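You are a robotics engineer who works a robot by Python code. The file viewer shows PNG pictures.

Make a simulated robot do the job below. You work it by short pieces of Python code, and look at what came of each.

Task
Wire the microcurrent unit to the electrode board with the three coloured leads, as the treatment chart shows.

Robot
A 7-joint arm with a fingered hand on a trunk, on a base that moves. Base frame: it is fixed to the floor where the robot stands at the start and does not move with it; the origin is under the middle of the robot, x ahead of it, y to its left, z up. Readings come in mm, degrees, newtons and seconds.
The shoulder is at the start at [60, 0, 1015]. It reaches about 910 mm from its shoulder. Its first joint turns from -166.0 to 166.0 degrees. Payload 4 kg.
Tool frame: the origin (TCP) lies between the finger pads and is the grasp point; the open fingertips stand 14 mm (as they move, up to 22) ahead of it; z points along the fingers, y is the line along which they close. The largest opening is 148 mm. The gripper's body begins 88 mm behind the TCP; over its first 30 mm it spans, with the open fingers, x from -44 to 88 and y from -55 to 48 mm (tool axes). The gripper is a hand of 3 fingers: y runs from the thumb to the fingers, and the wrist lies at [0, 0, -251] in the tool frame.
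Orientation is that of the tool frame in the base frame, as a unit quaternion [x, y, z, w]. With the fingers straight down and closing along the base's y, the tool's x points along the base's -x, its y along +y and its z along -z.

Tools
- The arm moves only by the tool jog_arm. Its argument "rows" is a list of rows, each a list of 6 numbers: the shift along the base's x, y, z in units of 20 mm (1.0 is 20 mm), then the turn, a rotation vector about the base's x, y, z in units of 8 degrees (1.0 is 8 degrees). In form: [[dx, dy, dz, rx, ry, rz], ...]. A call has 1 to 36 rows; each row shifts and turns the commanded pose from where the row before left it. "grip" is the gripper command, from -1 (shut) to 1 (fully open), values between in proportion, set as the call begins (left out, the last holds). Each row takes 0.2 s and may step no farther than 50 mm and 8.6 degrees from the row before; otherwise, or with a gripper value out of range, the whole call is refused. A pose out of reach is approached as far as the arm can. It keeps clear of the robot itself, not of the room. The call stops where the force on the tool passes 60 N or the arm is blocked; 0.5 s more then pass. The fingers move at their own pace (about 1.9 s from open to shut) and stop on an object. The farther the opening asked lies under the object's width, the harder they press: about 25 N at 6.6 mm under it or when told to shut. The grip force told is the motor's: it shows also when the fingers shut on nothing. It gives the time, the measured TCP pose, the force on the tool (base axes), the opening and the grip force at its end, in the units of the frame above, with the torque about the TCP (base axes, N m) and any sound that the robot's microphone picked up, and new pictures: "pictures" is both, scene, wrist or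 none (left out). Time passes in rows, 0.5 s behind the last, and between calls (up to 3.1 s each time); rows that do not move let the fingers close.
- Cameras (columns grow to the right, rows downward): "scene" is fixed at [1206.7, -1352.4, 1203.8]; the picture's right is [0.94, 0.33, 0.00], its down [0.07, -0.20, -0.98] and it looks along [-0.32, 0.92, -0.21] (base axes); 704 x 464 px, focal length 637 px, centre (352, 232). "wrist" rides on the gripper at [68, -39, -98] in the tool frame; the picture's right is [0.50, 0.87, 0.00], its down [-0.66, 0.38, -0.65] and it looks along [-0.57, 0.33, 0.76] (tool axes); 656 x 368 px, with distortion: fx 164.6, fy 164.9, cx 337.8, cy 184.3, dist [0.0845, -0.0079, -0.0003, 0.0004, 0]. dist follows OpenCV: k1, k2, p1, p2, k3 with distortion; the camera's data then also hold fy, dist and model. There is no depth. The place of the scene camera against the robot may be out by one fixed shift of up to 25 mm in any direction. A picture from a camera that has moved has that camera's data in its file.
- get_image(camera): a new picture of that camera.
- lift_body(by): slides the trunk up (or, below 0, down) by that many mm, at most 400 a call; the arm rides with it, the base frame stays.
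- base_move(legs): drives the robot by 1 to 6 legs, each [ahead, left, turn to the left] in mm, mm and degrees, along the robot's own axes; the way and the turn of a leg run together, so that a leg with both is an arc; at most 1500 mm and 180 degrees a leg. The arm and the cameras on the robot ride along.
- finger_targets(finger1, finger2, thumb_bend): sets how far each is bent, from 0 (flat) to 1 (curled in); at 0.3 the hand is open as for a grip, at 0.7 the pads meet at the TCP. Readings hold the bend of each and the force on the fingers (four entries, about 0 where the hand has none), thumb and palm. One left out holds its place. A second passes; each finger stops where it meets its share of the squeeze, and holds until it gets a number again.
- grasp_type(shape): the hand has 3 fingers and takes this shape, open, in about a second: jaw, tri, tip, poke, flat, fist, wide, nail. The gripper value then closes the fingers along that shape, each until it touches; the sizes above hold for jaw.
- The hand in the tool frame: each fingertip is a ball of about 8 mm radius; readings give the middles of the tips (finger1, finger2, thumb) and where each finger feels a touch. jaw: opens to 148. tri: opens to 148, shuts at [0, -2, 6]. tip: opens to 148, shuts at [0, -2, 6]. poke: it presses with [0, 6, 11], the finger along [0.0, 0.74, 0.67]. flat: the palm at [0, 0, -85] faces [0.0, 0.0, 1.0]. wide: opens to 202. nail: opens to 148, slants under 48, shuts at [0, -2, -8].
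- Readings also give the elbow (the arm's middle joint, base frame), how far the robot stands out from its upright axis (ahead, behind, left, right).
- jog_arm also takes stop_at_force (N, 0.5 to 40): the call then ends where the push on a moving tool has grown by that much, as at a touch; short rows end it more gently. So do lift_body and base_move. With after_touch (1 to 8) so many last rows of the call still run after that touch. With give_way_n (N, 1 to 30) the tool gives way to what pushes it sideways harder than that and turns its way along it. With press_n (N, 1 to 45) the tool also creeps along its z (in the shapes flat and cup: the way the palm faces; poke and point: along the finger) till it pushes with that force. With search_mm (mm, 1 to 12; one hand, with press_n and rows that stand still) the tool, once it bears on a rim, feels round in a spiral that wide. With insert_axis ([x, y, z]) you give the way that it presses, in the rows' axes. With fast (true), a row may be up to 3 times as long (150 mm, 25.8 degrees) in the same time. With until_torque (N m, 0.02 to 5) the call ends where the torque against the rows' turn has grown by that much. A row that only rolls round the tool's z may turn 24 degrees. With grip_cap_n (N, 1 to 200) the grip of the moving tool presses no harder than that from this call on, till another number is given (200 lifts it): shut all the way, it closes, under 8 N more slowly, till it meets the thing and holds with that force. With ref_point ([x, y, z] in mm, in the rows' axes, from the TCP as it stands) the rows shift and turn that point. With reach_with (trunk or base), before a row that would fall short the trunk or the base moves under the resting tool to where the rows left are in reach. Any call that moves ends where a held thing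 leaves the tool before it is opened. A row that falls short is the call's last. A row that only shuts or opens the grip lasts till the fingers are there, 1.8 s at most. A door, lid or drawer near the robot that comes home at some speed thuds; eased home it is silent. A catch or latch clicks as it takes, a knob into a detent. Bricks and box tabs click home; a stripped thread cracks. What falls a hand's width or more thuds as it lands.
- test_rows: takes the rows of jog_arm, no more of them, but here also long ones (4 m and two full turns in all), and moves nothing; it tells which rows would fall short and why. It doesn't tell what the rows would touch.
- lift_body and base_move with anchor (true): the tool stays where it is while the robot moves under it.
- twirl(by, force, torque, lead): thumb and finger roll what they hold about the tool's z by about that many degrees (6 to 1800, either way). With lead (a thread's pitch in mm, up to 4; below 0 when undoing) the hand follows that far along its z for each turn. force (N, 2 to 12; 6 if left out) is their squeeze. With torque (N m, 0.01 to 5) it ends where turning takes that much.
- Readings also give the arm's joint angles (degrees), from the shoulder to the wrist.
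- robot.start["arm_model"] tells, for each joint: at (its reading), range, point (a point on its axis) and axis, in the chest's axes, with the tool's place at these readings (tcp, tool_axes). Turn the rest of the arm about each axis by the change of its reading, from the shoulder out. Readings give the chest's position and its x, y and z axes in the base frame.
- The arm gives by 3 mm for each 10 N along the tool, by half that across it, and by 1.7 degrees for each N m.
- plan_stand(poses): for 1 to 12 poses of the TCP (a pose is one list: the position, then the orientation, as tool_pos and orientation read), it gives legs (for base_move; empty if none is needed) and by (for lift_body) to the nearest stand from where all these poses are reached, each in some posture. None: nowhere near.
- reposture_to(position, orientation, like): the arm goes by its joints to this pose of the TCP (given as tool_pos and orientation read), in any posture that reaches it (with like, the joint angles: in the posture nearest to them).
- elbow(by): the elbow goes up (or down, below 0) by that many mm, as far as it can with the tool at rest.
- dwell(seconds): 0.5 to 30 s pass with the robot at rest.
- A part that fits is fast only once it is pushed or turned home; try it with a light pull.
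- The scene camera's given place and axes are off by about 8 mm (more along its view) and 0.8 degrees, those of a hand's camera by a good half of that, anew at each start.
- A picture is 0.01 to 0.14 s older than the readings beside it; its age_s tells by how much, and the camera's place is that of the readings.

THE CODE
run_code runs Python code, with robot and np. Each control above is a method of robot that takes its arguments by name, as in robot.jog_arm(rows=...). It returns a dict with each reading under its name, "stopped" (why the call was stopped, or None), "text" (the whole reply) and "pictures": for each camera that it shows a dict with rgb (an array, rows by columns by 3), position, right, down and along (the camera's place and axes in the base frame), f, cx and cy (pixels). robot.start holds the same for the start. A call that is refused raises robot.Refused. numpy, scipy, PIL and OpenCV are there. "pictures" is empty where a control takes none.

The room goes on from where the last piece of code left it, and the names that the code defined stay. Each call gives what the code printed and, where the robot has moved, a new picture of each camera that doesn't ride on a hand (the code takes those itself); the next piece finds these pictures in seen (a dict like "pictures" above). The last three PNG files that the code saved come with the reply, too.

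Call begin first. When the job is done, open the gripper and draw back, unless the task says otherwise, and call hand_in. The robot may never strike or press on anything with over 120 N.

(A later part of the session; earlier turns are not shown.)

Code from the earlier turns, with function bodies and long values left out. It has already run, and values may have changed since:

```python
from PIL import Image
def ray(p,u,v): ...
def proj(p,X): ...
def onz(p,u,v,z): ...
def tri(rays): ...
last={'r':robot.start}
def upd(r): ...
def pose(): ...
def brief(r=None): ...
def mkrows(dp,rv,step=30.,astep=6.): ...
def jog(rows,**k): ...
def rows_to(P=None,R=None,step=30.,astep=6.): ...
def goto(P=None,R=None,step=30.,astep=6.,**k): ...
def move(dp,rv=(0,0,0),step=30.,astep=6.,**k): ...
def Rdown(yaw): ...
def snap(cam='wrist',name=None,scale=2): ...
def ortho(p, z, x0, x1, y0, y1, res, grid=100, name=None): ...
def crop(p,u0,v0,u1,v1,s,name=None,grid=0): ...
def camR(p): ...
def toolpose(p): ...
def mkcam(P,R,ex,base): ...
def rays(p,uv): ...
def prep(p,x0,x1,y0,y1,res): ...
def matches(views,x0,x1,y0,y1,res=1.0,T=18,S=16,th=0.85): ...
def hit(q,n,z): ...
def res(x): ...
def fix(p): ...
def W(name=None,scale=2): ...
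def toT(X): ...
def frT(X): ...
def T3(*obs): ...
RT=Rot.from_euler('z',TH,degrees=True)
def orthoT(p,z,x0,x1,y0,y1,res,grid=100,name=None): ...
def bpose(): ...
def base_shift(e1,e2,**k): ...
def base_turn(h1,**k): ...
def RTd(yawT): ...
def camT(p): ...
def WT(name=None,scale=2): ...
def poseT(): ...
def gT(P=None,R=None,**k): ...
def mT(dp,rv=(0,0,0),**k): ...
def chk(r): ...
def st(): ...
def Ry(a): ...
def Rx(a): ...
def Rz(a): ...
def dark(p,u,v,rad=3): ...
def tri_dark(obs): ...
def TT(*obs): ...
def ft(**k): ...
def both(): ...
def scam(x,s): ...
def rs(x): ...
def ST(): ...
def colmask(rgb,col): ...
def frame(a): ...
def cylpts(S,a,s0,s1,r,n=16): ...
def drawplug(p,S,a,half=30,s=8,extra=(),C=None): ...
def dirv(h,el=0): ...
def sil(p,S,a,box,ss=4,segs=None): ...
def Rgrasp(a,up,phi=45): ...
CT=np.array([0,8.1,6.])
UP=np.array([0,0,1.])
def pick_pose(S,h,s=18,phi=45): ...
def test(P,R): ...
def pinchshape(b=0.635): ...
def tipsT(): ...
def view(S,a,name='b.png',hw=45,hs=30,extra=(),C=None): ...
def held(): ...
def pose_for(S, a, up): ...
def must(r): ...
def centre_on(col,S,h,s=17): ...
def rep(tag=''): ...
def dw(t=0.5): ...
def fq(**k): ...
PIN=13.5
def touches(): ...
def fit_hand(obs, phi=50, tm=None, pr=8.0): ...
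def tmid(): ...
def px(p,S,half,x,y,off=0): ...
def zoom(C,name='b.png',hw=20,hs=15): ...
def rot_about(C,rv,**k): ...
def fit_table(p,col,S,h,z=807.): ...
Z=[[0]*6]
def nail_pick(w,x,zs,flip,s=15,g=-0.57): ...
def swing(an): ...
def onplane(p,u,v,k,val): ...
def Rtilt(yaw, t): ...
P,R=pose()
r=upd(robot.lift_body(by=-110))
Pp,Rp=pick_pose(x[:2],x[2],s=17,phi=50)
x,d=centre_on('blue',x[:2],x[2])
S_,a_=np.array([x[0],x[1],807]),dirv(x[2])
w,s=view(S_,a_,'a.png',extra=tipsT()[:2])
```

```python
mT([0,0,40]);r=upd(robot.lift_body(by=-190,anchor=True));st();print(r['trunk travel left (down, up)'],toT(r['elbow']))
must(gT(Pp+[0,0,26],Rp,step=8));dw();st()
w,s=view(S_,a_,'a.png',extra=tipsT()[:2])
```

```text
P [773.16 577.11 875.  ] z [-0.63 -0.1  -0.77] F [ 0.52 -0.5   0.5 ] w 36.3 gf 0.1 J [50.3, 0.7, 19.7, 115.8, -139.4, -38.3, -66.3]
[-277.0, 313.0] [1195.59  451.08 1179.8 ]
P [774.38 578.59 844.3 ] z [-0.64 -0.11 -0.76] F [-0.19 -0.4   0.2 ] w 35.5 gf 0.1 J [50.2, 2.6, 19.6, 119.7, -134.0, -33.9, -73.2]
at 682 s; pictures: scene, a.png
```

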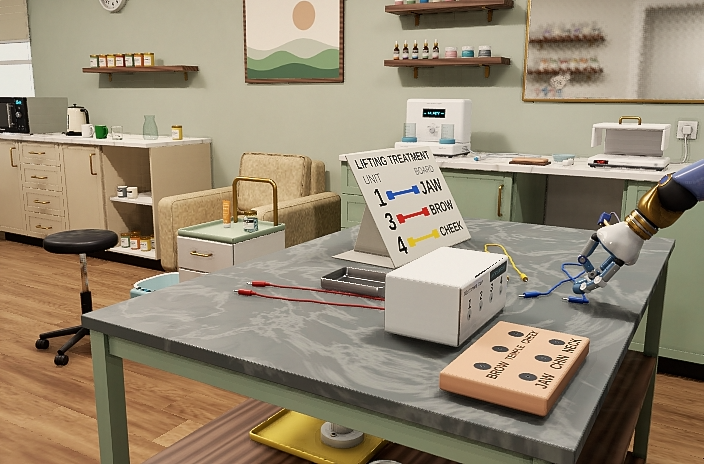

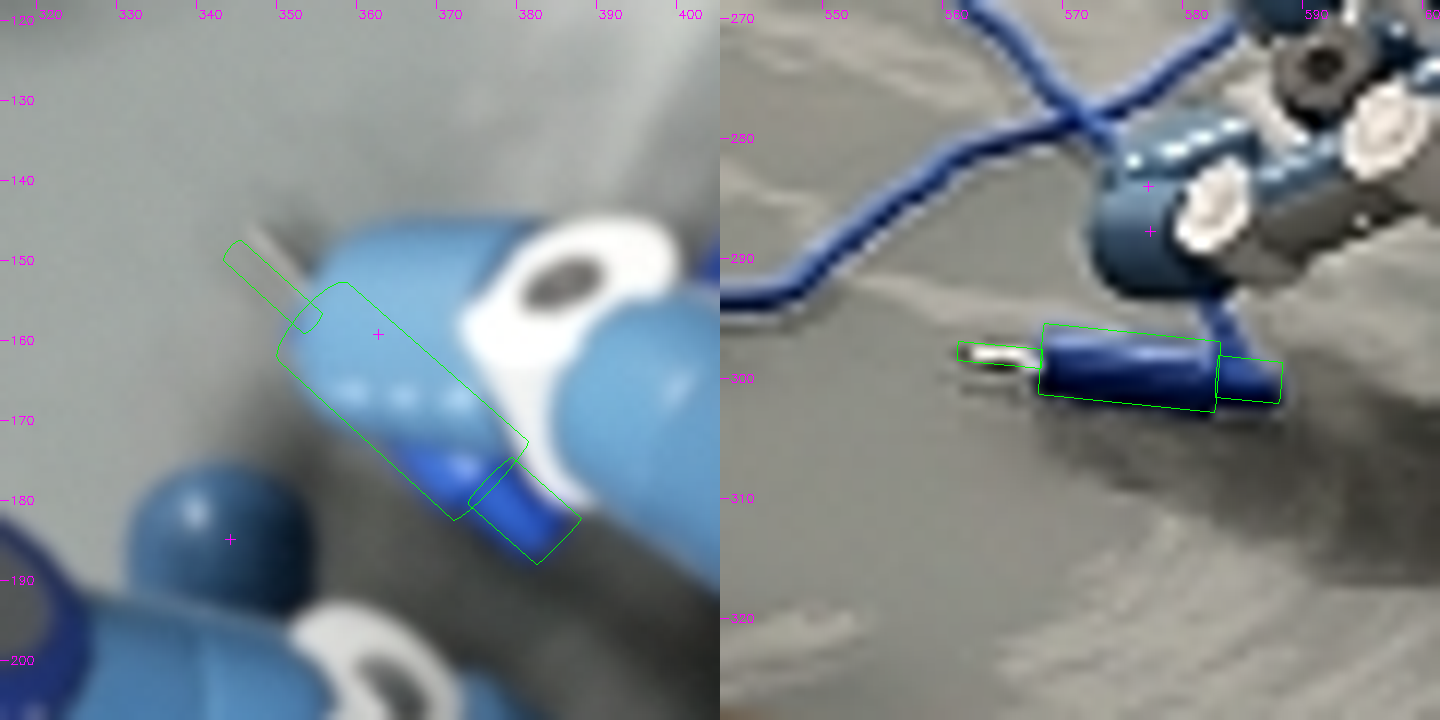

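```python
tp=onz(w,346.2,146.0,807);print(tp,onz(w,384,185,807))
a_=dirv(189.4);S_=tp-a_*PIN
C=w['P']+w['R'].apply(CT);d=S_-a_*17-C;d[2]=-8;print(S_,d);mT(d,step=3)
r=mT([0,0,-25],step=1.0,stop_at_force=1.5);dw();rep('touch')
for b in (0.67,0.68,0.69):
    fq(finger1=b,finger2=b);dw();rep(b)
w,s=view(S_,a_,'a.png',extra=tipsT()[:2]);
```

```text
[748.5  573.66 807.  ] [798.83 580.78 807.  ]
[761.82 575.86 807.  ] [ 1.34 -0.05 -8.  ]
   ! stopped in row 21: the force on the tool changed by as much as was asked; the commanded pose now lies on the row's line, as far along as the tool got
touch P [773.99 576.06 818.9 ] F [-0.14 -0.24  0.33] tips [[14.4, 7.9, 5.1], [-13.8, 7.0, 5.8]] tipz [809.85 810.01] ff [0.0, 0.1, 0.1] []
0.67 P [776.29 577.77 818.9 ] F [ 0.29 -1.06  1.23] tips [[13.5, 8.2, 5.9], [-10.0, 7.0, 5.9]] tipz [809.05 809.92] ff [2.4, 2.7, 0.0] ['touch: [[6.6, 8.9, 7.9], [-4.1, 7.8, 7.8], -]']
0.68 P [776.07 577.83 818.8 ] F [-0.29 -0.27  0.53] tips [[12.0, 5.9, 6.6], [-10.8, 5.1, 5.7]] tipz [809.9 811.2] ff [3.2, 3.2, 0.0] ['touch: [[5.1, 6.6, 8.0], [-5.7, 7.2, 7.6], -]']
0.69 P [776.19 577.75 819.  ] F [ 0.05 -0.75  1.17] tips [[11.3, 4.9, 7.4], [-10.7, 5.7, 7.7]] tipz [810.14 809.48] ff [5.2, 6.2, 0.1] ['touch: [[4.9, 7.1, 8.0], [-4.9, 6.0, 7.9], -]']
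at 693 s; pictures: scene, a.png
```

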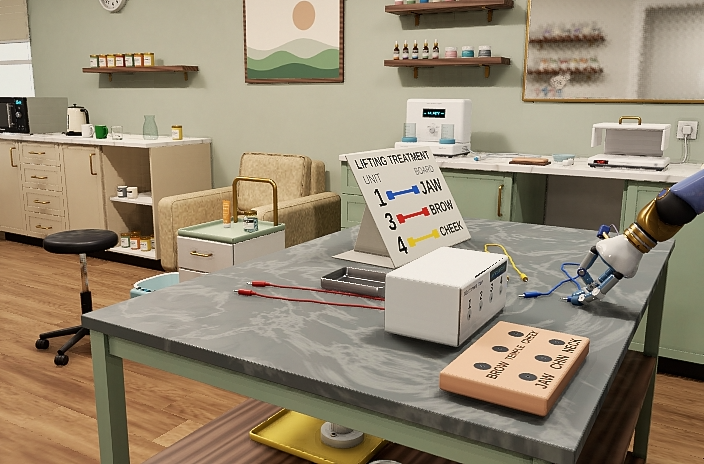

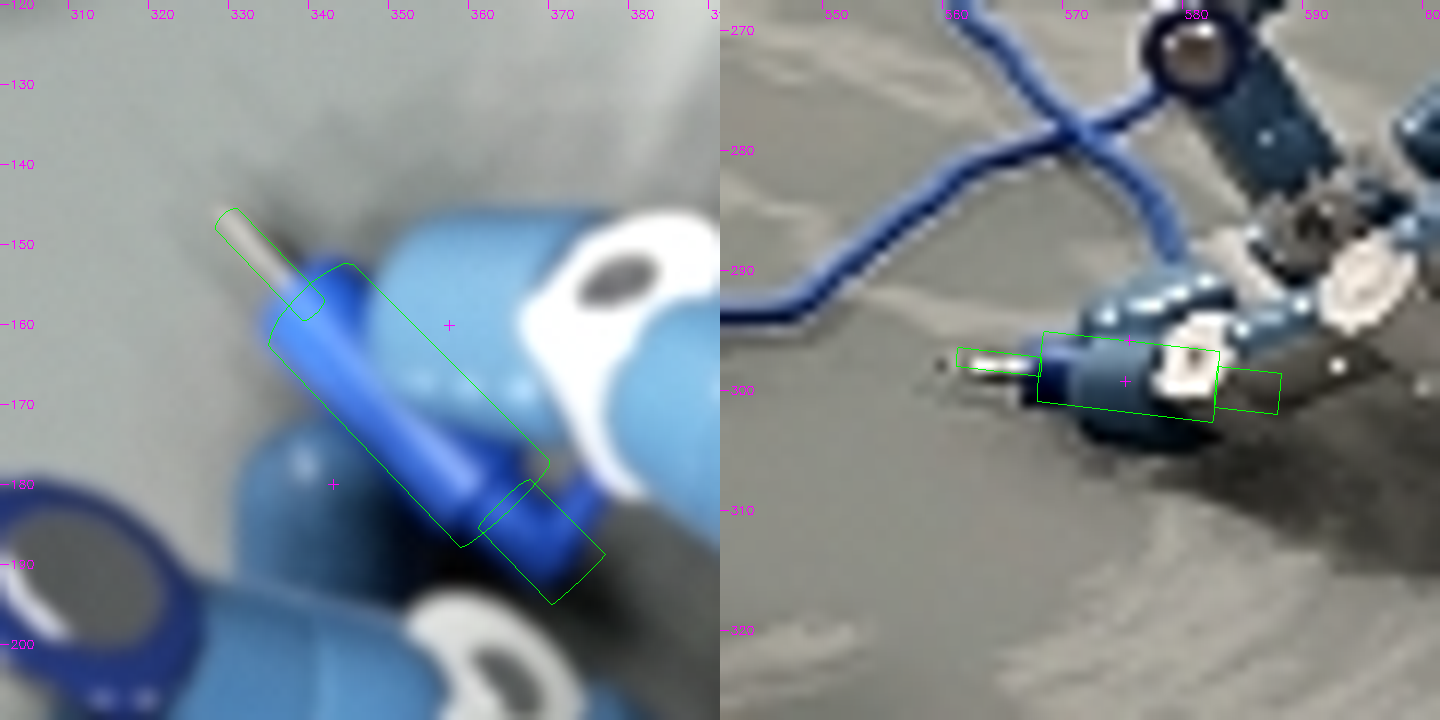

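```python
St,at=w['R'].inv().apply(S_+a_*1.5-w['P']),w['R'].inv().apply(a_)
ims=[]
def wc(): w=WT();ims.append(crop(w,310,130,390,210,4,None,10));return w
must(mT([0,0,15],step=3));dw();rep('lift');wc()
must(mT([0,0,35],step=5));rep('lift2');wc()
def Cp(): P,R=poseT();return P+R.apply(tmid())
must(rot_about(Cp(),-np.cross(UP,a_)*-45,astep=3));rep('pitch45');st();wc()
must(mT([0,-60,0],step=10));rep('move');wc()
Image.fromarray(np.hstack(ims)).save('a.png');print(held())
```

```text
lift P [775.03 577.91 834.4 ] F [ 0.09 -0.09 -0.17] tips [[11.3, 4.9, 7.4], [-10.1, 6.8, 7.3]] tipz [825.54 824.48] ff [5.0, 5.1, 0.0] ['touch: [[5.9, 7.4, 8.5], [-4.7, 9.1, 9.3], -]']
   ! stopped in row 5: the held thing left the tool; the commanded pose is now the measured one
Traceback (most recent call last):
  File "code68", line 6, in <module>
    must(mT([0,0,35],step=5));rep('lift2');wc()
    ~~~~^^^^^^^^^^^^^^^^^^^^^
  File "code30", line 3, in must
    if r['stopped'] or 'out of reach' in r['text']: raise RuntimeError(r['stopped'] or 'reach')
                                                    ^^^^^^^^^^^^^^^^^^^^^^^^^^^^^^^^^^^^^^^^^^^
RuntimeError: stopped in row 5: the held thing left the tool; the commanded pose is now the measured one
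at 697 s; pictures: scene
```

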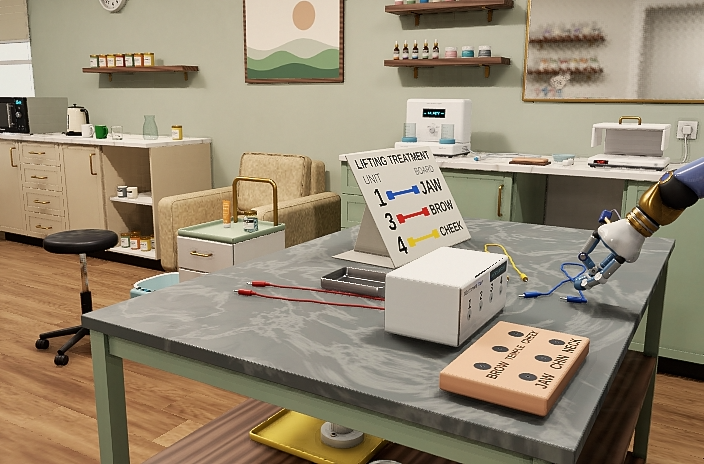

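```python
def locate(col,S,h,yaw=None,z=807.,H=65,show='a.png'):
    upd(robot.grasp_type(shape='wide'))
    c=np.array([S[0],S[1],z+H])-dirv(h)*14
    must(gT(c+[0,0,0],None if yaw is None else Rdown(yaw),astep=5));dw();w=WT()
    x=fit_table(w,col,S,h,z);print('plug',x)
    if show: Image.fromarray(drawplug(w,[x[0],x[1],z],dirv(x[2]),45,8)).save(show)
    return x
mT([0,0,40])
x=locate('blue',(757,575),189,yaw=99);st()
```

```text
plug [757.18 574.57 192.91]
P [769.63 578.81 872.  ] z [-0. -0. -1.] F [-0.26  0.23  0.14] w 200.9 gf 0.0 J [-8.0, 25.2, -38.4, 78.5, -164.4, -81.4, -38.5]
at 701 s; pictures: scene, a.png
```

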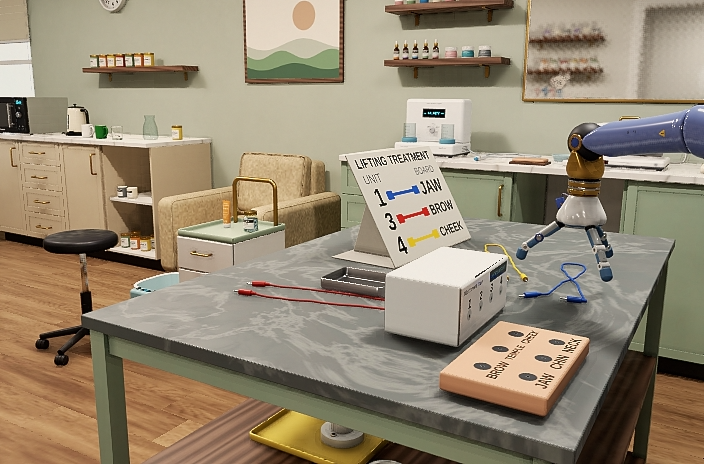

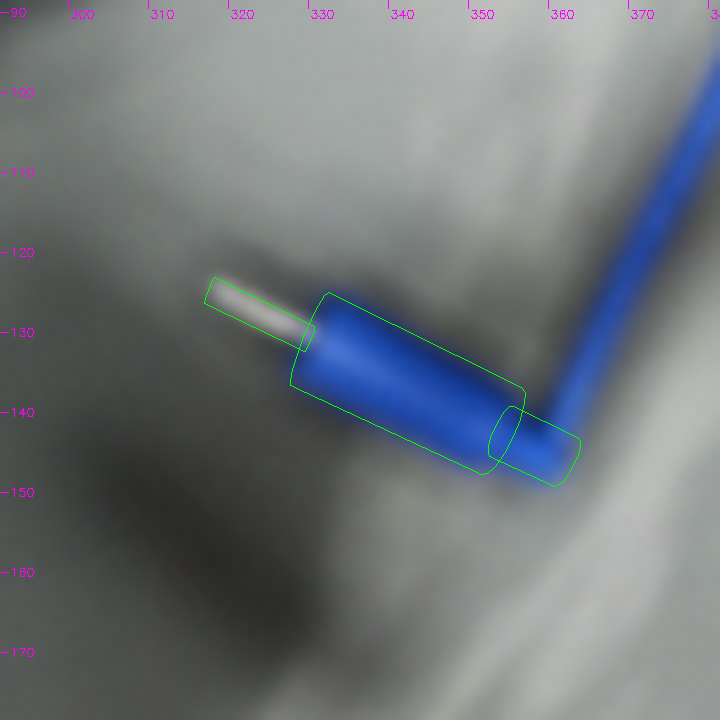

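```python
must(gT([720,570,900],None))
x=locate('blue',(675,548),230,yaw=140,H=75);st()
CN=np.array([0,7,-8.3])
def npose(x,s=23,phi=56):
    a=dirv(x[2]);R=Rgrasp(a,UP,phi);C=np.array([x[0],x[1],809.2])-a*s;return C-R.apply(CN),R
mT([15,20,30]);upd(robot.grasp_type(shape='nail'));jog(Z*10,grip=-0.68,grip_cap_n=5)
Pp,Rp=npose(x);test(Pp+[0,0,50],Rp)
must(gT(Pp+[0,0,60],Rp,astep=5));must(gT(Pp+[0,0,16],Rp,step=8));dw();st();rep();print(last['r']['fingertips'])
S_,a_=np.array([x[0],x[1],807]),dirv(x[2])
w,s=view(S_,a_,'b.png',extra=tipsT())
```

```text
plug [678.37 551.88 227.17]
P [685.71 560.46 881.5 ] z [ 0.    0.01 -1.  ] F [-0.02 -0.   -0.49] w 200.9 gf 0.0 J [-5.3, 44.5, -46.6, 48.3, -149.4, -96.7, -77.2]
every row is in reach
fingertips at the last pose, as now bent (base frame): [[1153.0, -4.0, 858.0], [1173.0, -31.0, 858.0], [1142.0, -32.0, 874.0]]
P [687.22 562.01 821.2 ] z [-0.38 -0.41 -0.83] F [ 0.17 -0.2   0.28] w 23.9 gf 0.1 J [2.0, 33.6, -39.1, 84.2, -122.5, -73.7, -102.0]
 P [687.22 562.01 821.2 ] F [ 0.17 -0.2   0.28] tips [[17.2, 9.4, -7.2], [-16.7, 9.9, -7.4]] tipz [821.91 821.78] ff [0.0, 0.1, 0.0] []
[[17.2, 9.4, -7.2], [-16.7, 9.9, -7.4], [-0.3, -20.6, -7.7]]
at 715 s; pictures: scene, a.png, b.png
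```

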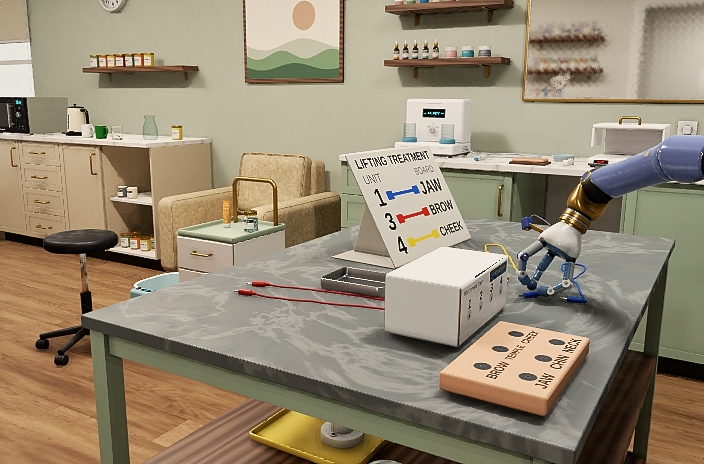

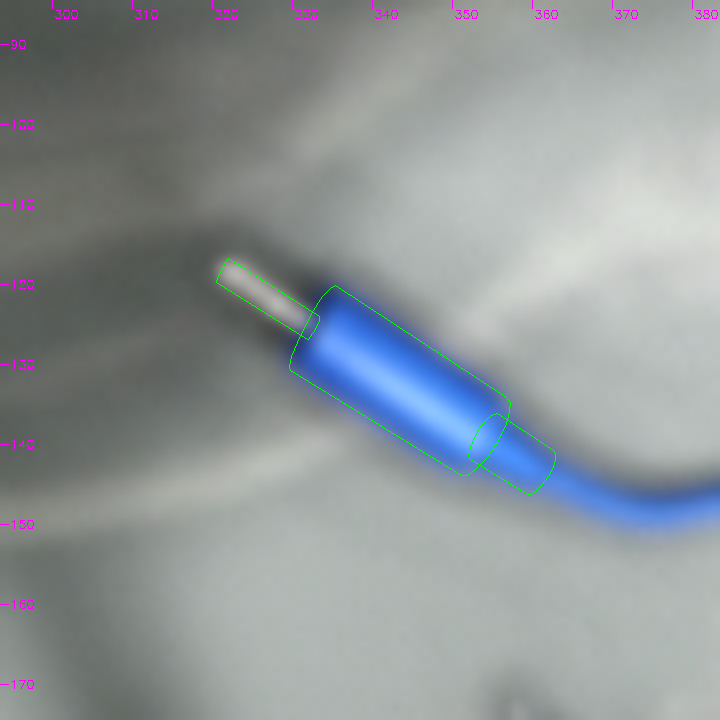

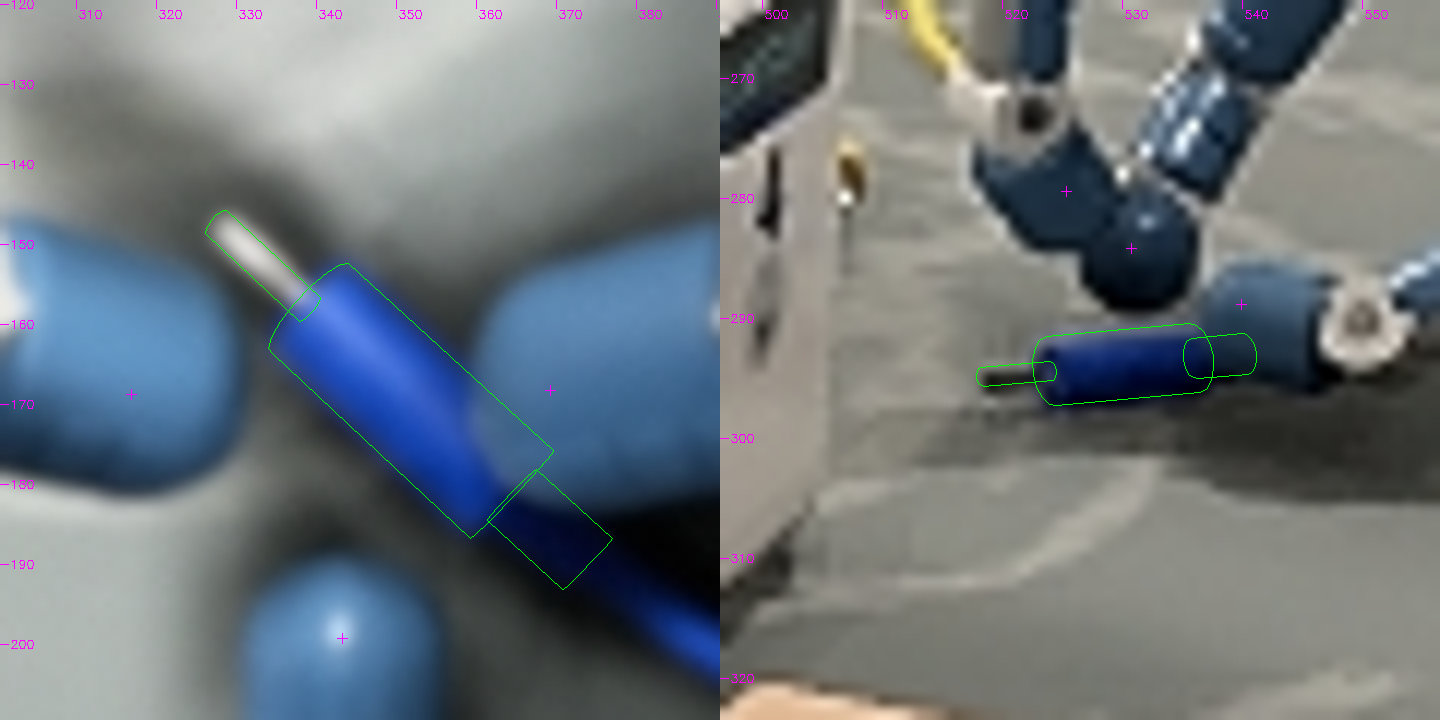

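```python
def rep3(tag=''):
    r=last['r'];print(tag,'z',poseT()[0][2],'F',RT.inv().apply(r.get('mean force',r['contact_force'])),'tips',r['fingertips'],'ff',r['finger forces'][:3],r['finger forces'][4],'touch',touches(),'w',r['grip_width'],r['grip_force'])
d=S_-a_*23-(w['P']+w['R'].apply(CN));d[2]=-3;print(d);mT(d,step=3)
r=mT([0,0,-16],step=1.0,stop_at_force=2.5);dw();rep3('touch')
ims=[]
for g in (-0.78,-0.86,-0.93):
    jog(Z*5,grip=g,grip_cap_n=8);rep3(g);ims.append(crop(WT(),300,130,390,220,5,None,10))
Image.fromarray(np.hstack(ims)).save('a.png')
w,s=view(S_,a_,'b.png',extra=tipsT())
```

```text
[-0.71 -1.48 -3.  ]
   ! stopped in row 13: the force on the tool changed by as much as was asked; the commanded pose now lies on the row's line, as far along as the tool got
touch z 807.8999999999999 F [-0.69 -0.17  1.92] tips [[17.2, 9.4, -7.2], [-16.7, 9.9, -7.4], [-0.3, -20.6, -7.7]] ff [0.8, 1.1, 0.0] 0.0 touch [[35.1, 24.4, -7.0], [-35.0, 25.3, -7.1], None] w 23.2 0.0
-0.78 z 807.5999999999999 F [-0.06 -0.    0.79] tips [[14.0, 7.8, -7.5], [-14.6, 7.9, -7.7], [-0.3, -16.2, -8.0]] ff [0.2, 0.3, 0.0] 0.0 touch [None, [-31.9, 24.3, -6.8], None] w 16.0 0.0
-0.86 z 807.4999999999999 F [-0.05  0.16  0.27] tips [[13.4, 5.2, -8.9], [-12.1, 5.0, -9.0], [-0.4, -10.2, -11.3]] ff [5.9, 5.7, 0.1] 1.5 touch [[5.8, 6.9, -3.4], [-5.0, 6.3, -3.2], [1.7, -5.1, -4.4]] w 12.6 7.6
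-0.93 z 807.3999999999999 F [ 0.04 -0.05  0.09] tips [[13.4, 5.2, -8.9], [-12.1, 5.0, -9.0], [0.0, -11.1, -9.9]] ff [6.7, 6.6, 0.0] 0.5 touch [[6.0, 6.9, -2.3], [-5.5, 6.1, -2.6], [0.9, -5.1, -3.3]] w 12.0 8.4
at 724 s; pictures: scene, a.png, b.png
```

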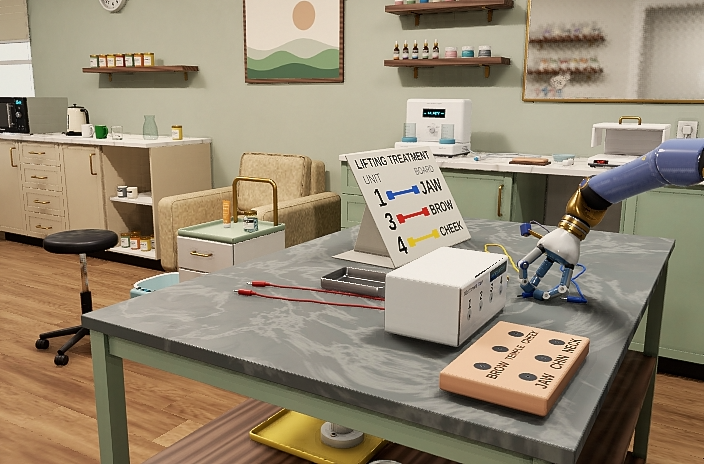

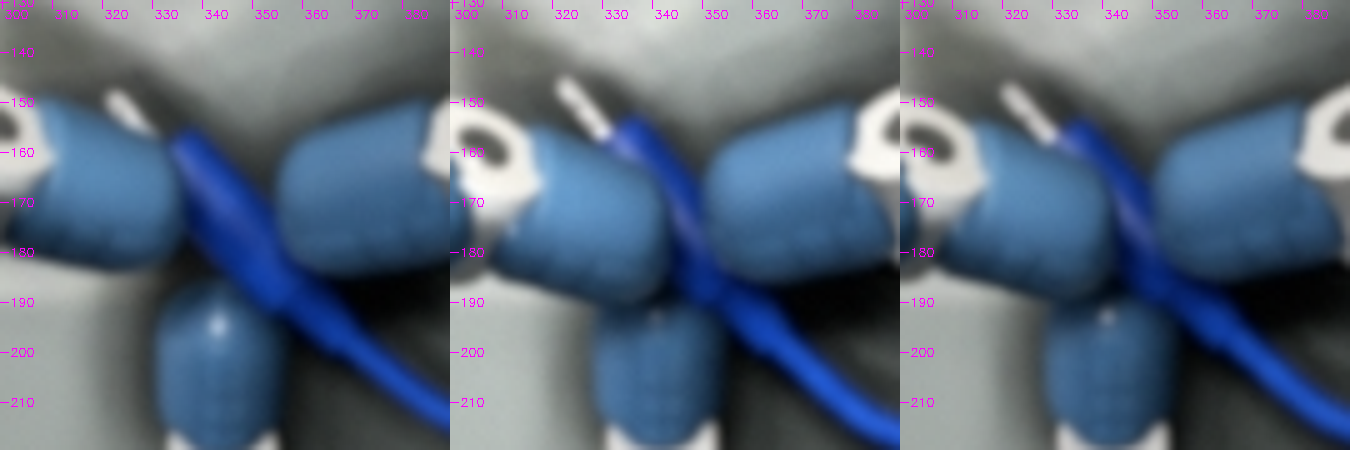

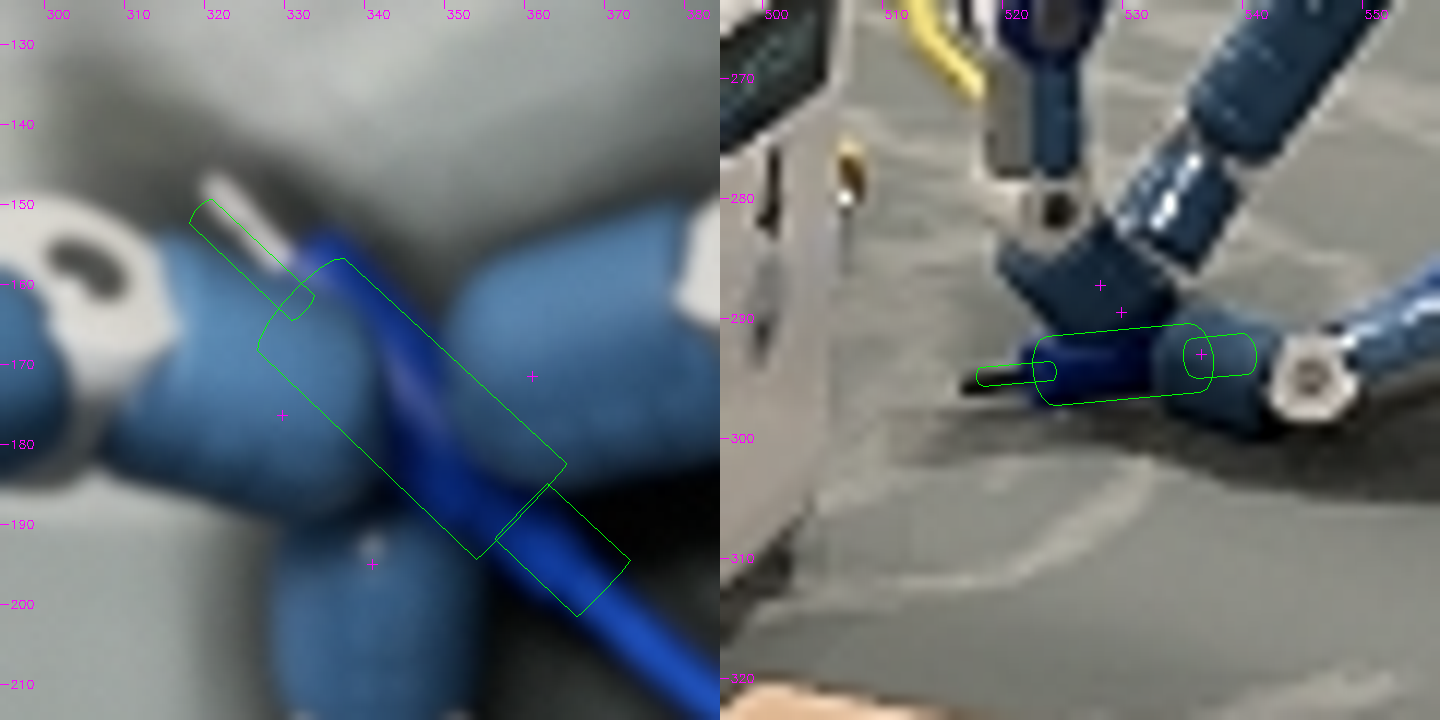

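```python
ims=[]
def wc(): w=WT();ims.append(crop(w,300,130,390,220,4,None,10));return w
for k in range(4):
    r=mT([0,0,5],step=1);rep3('lift%d'%k);wc()
    if r['stopped']: break
Image.fromarray(np.hstack(ims)).save('a.png')
s=ST();u,v=proj(s,poseT()[0]).astype(int);crop(s,u-25,v-20,u+25,v+25,16,'b.png',5);
```

```text
lift0 z 812.5999999999999 F [-0.13 -0.34  0.  ] tips [[11.8, 5.4, -9.3], [-11.9, 4.4, -9.1], [0.4, -10.6, -10.8]] ff [5.8, 5.3, 0.0] 1.1 touch [[5.6, 5.6, -4.4], [-4.8, 6.1, -2.6], [0.9, -4.6, -4.0]] w 12.1 8.0
lift1 z 818.6999999999999 F [-0.14  0.17  0.3 ] tips [[11.8, 5.4, -9.3], [-11.7, 4.9, -9.5], [-1.0, -11.0, -10.5]] ff [6.2, 5.7, 0.1] 0.8 touch [[6.5, 6.3, -3.2], [-4.9, 6.4, -4.0], [0.6, -4.7, -4.4]] w 11.4 8.3
lift2 z 823.1999999999999 F [-0.78 -0.68 -0.5 ] tips [[11.8, 5.4, -9.3], [-11.7, 4.9, -9.5], [-1.0, -11.0, -10.5]] ff [6.4, 5.8, 0.0] 0.8 touch [[6.3, 5.6, -4.4], [-4.8, 5.7, -3.6], [1.0, -4.8, -3.4]] w 11.3 7.9
lift3 z 826.9999999999999 F [ 0.16 -0.27  0.2 ] tips [[11.8, 5.4, -9.3], [-11.7, 4.9, -9.5], [-1.0, -11.0, -10.5]] ff [6.4, 5.8, 0.0] 0.7 touch [[6.1, 6.0, -4.2], [-5.5, 6.0, -4.0], [1.3, -5.0, -3.8]] w 11.3 8.6
at 729 s; pictures: scene, a.png, b.png
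```

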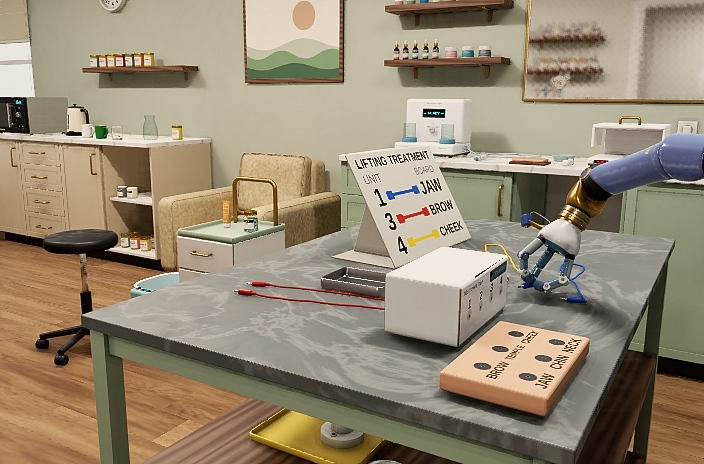

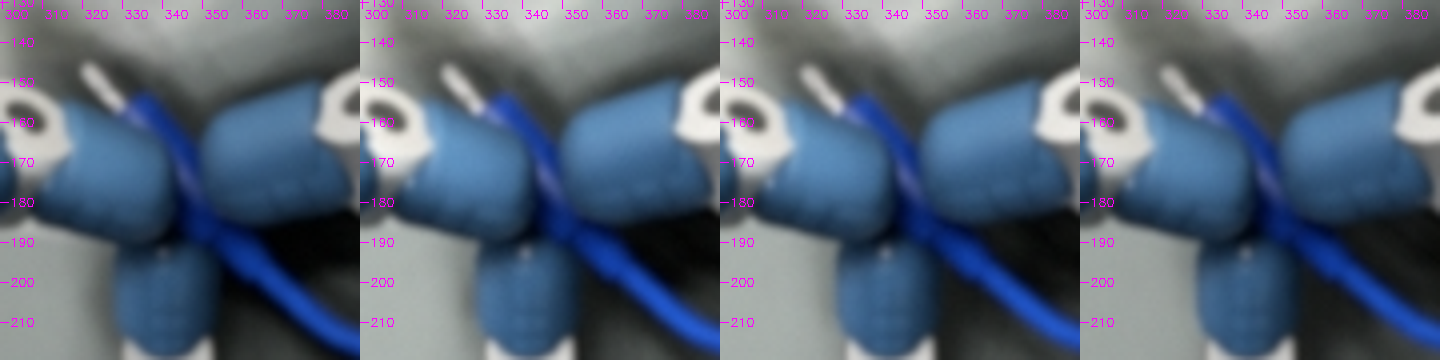

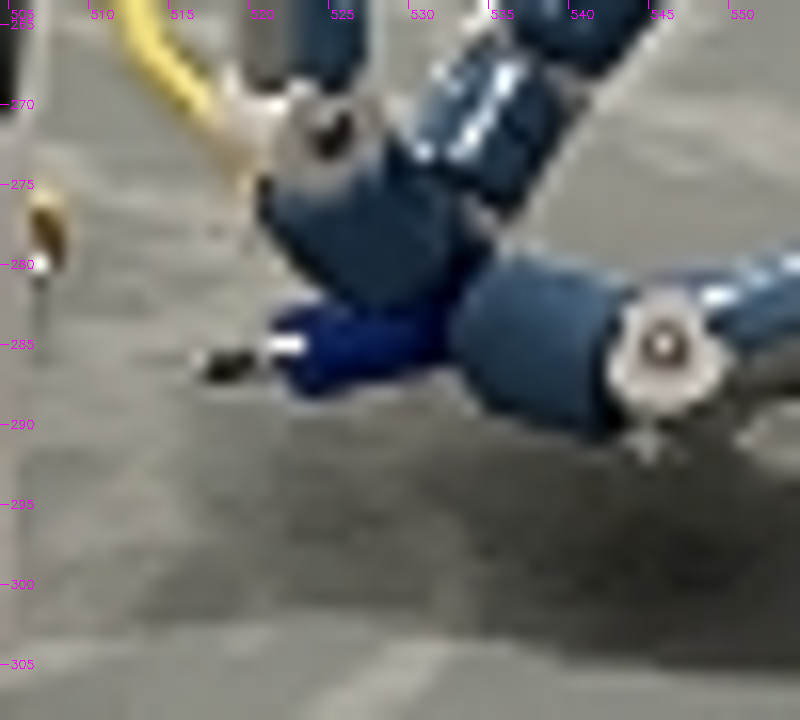

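```python
ims=[];wc()
must(mT([30,0,15],step=10));rep3('a')
must(mT([0,-50,0],step=10));must(mT([0,50,0],step=10));rep3('b');wc()
must(rot_about(Cp(),[0,0,-45],astep=3));rep3('yaw');wc();st()
dw(5);rep3('rest');w=wc()
Image.fromarray(np.hstack(ims)).save('a.png')
s=ST();u,v=proj(s,poseT()[0]).astype(int);crop(s,u-25,v-20,u+25,v+25,16,'b.png',5);crop(w,305,135,375,205,11,'c.png',5);
```

```text
a z 841.6999999999999 F [ 0.22 -0.06  0.2 ] tips [[11.3, 6.2, -9.7], [-11.7, 4.9, -9.5], [-1.0, -11.0, -10.5]] ff [6.9, 7.0, 0.0] 0.9 touch [[4.3, 7.2, -4.0], [-4.9, 7.1, -5.0], [0.7, -4.8, -3.8]] w 11.3 7.9
b z 842.7999999999998 F [-0.33  1.06 -0.2 ] tips [[12.2, 5.0, -10.1], [-11.7, 4.9, -9.5], [-1.0, -11.0, -10.5]] ff [6.1, 7.2, 0.0] 1.7 touch [[5.7, 6.0, -4.9], [-4.5, 6.4, -5.1], [-0.7, -6.0, -3.3]] w 11.3 8.2
Traceback (most recent call last):
  File "code73", line 5, in <module>
    must(rot_about(Cp(),[0,0,-45],astep=3));rep3('yaw');wc();st()
                   ^^
NameError: name 'Cp' is not defined
at 734 s; pictures: scene
```

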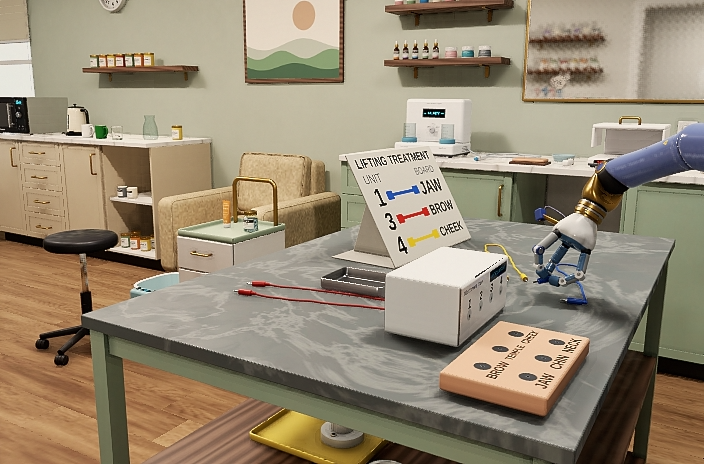

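```python
def Cp(): P,R=poseT();return P+R.apply([0,3,-5])
must(rot_about(Cp(),[0,0,-42],astep=3));rep3('yaw');wc();st()
dw(5);rep3('rest');w=wc()
Image.fromarray(np.hstack(ims)).save('a.png')
s=ST();u,v=proj(s,poseT()[0]).astype(int);crop(s,u-25,v-20,u+25,v+25,16,'b.png',5);crop(w,305,135,375,205,11,'c.png',5);
```

```text
yaw z 841.7999999999998 F [ 0.51  0.01 -0.7 ] tips [[12.2, 5.0, -10.1], [-11.9, 4.4, -10.9], [0.4, -9.5, -11.3]] ff [5.7, 6.1, 0.0] 1.4 touch [[5.0, 5.9, -5.9], [-5.1, 5.7, -5.1], [2.1, -5.2, -4.8]] w 11.8 8.0
P [713.92 564.31 841.8 ] z [-0.56 -0.05 -0.83] F [ 0.51  0.01 -0.7 ] w 11.8 gf 8.0 J [-21.4, 16.0, -50.7, 106.4, -133.8, -40.7, -59.5]
   > touch: [[5.0, 5.9, -5.9], [-5.1, 5.7, -5.1], [2.1, -5.2, -4.8]]
rest z 841.5999999999999 F [-0.03  0.04 -0.1 ] tips [[12.2, 5.0, -10.1], [-12.3, 5.2, -9.8], [-0.2, -10.3, -10.4]] ff [6.2, 6.5, 0.1] 1.2 touch [[5.5, 5.8, -6.5], [-4.8, 5.3, -4.5], [0.7, -4.6, -3.8]] w 11.0 8.1
at 742 s; pictures: scene, a.png, b.png, c.png
```

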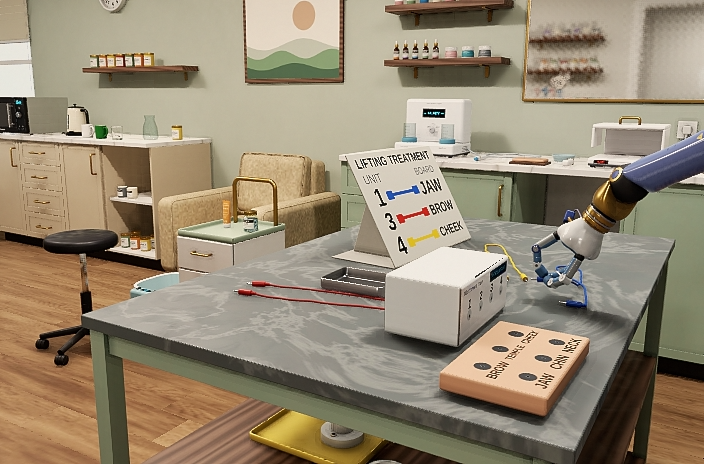

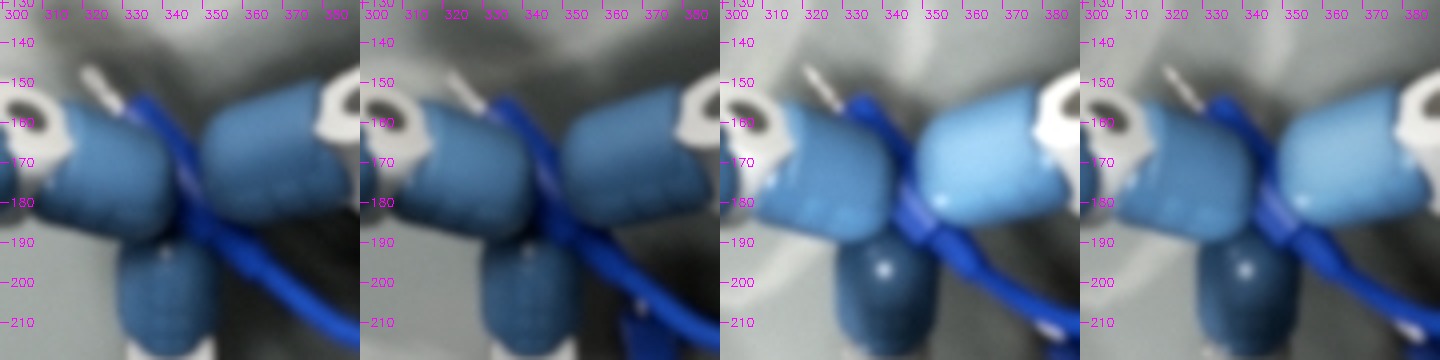

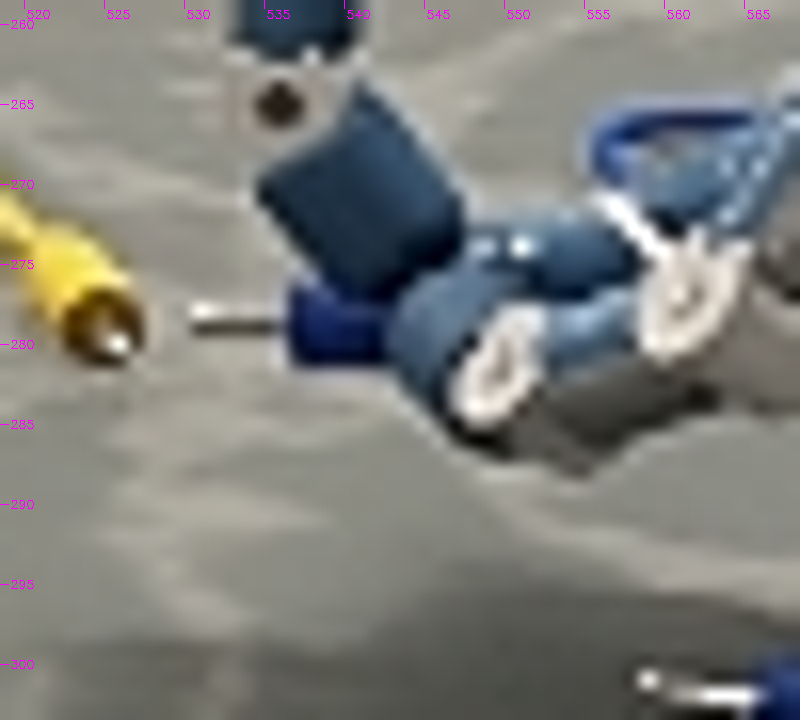

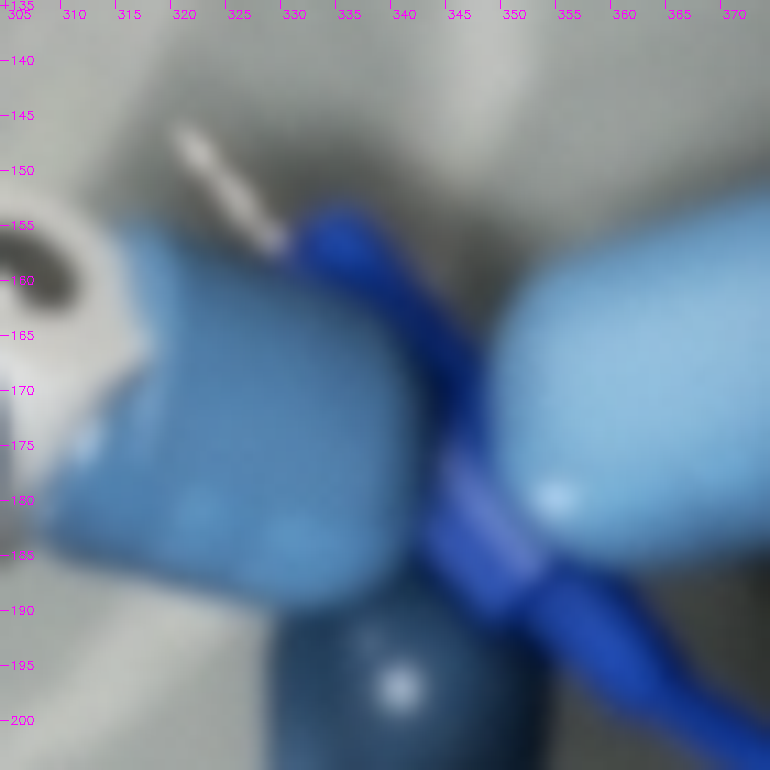

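```python
must(mT([0,0,-8],step=2))
ims=[];ims2=[]
def both():
    w=wc();s=ST();u,v=proj(s,poseT()[0]).astype(int);ims2.append(crop(s,u-22,v-20,u+18,v+20,9,None,5));return w,s
for cap in (11,14,18,24):
    r=jog(Z*8,grip=-1,grip_cap_n=cap);rep3(cap);w,s=both()
    if r['stopped']: break
Image.fromarray(np.vstack([np.hstack(ims),np.hstack(ims2)])).save('a.png')
```

```text
11 z 833.4999999999999 F [-0.02 -0.24 -0.25] tips [[12.0, 3.8, -9.9], [-10.3, 3.4, -9.2], [0.4, -9.6, -12.3]] ff [8.4, 8.1, 0.0] 2.2 touch [[5.2, 4.9, -4.8], [-4.4, 5.7, -4.8], [0.0, -3.1, -5.9]] w 11.1 11.0
14 z 833.4999999999999 F [-0.04 -0.12 -0.29] tips [[12.0, 3.8, -9.9], [-10.3, 3.4, -9.2], [-0.3, -7.8, -11.6]] ff [11.7, 11.6, 0.0] 2.3 touch [[5.8, 4.8, -5.2], [-4.4, 5.0, -5.3], [0.5, -3.6, -7.7]] w 10.5 13.5
18 z 833.4999999999999 F [ 0.05  0.03 -0.05] tips [[12.0, 3.8, -9.9], [-10.3, 3.4, -9.2], [0.0, -6.6, -13.2]] ff [16.8, 16.4, 0.1] 5.4 touch [[5.0, 5.1, -6.2], [-5.6, 4.8, -4.6], [0.4, -3.3, -8.6]] w 9.5 18.1
24 z 833.4999999999999 F [ 0.01  0.05 -0.03] tips [[10.8, 5.4, -10.2], [-10.9, 5.5, -9.5], [0.7, -6.0, -12.3]] ff [23.4, 23.6, 0.0] 11.9 touch [[4.4, 4.9, -4.9], [-4.4, 5.6, -4.9], [-0.2, -0.9, -9.4]] w 9.7 24.1
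at 751 s; pictures: scene, a.png
```

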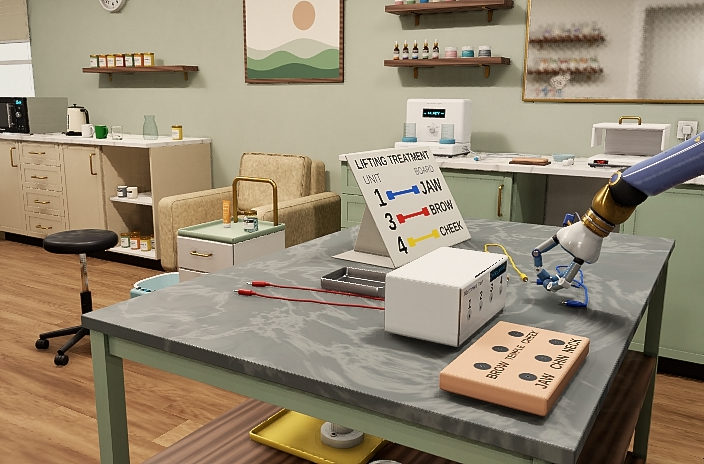

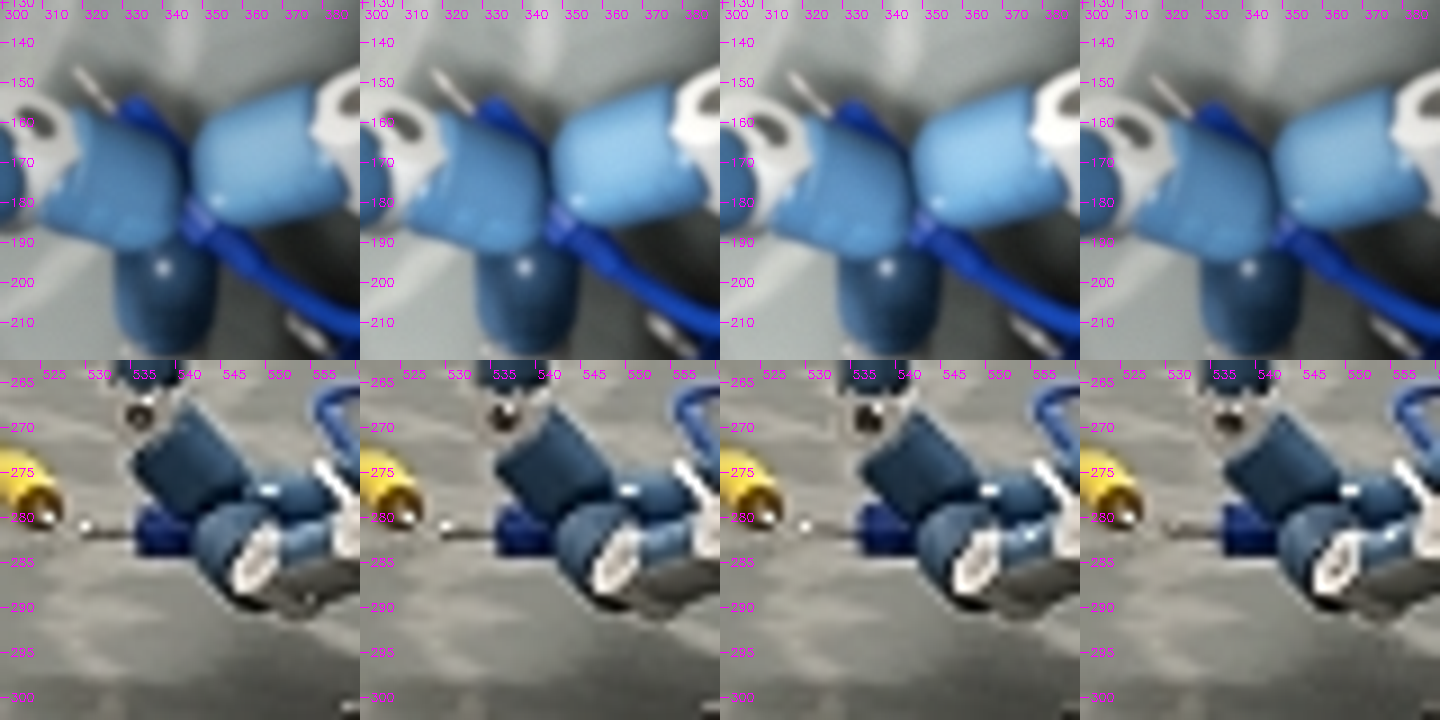

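```python
must(mT([0,0,15],step=5));must(mT([20,-40,0],step=10));must(mT([0,0,-10],step=10));dw(2);rep3()
def hand_views(name='a.png'):
    w=WT();s=ST();P,R=w['P'],w['R'];u,v=np.round(proj(s,P+R.apply([0,-8,6]))).astype(int)
    Image.fromarray(np.hstack([crop(w,305,135,371,201,11,None,5),crop(s,u-16,v-16,u+17,v+17,22,None,5)])).save(name);return w,s
w1_,s1_=hand_views('a.png')
must(rot_about(Cp(),[0,0,50],astep=3));dw(1);rep3()
w2_,s2_=hand_views('b.png')
```

```text
z 838.9999999999999 F [ 0.03 -0.04  0.01] tips [[10.8, 5.4, -10.2], [-10.9, 5.5, -9.5], [-0.2, -9.3, -10.8]] ff [22.9, 23.9, 0.0] 7.0 touch [[6.1, 3.5, -8.3], [-4.5, 4.5, -8.0], [0.2, -6.2, -5.0]] w 10.2 23.8
 z 838.6999999999999 F [ 0.01 -0.22 -0.1 ] tips [[10.8, 5.4, -10.2], [-10.9, 5.5, -9.5], [-0.4, -8.3, -12.5]] ff [23.7, 23.1, 0.1] 6.9 touch [[6.3, 6.1, -7.8], [-5.6, 4.7, -8.5], [0.0, -4.7, -7.4]] w 10.1 24.1
at 761 s; pictures: scene, a.png, b.png
```

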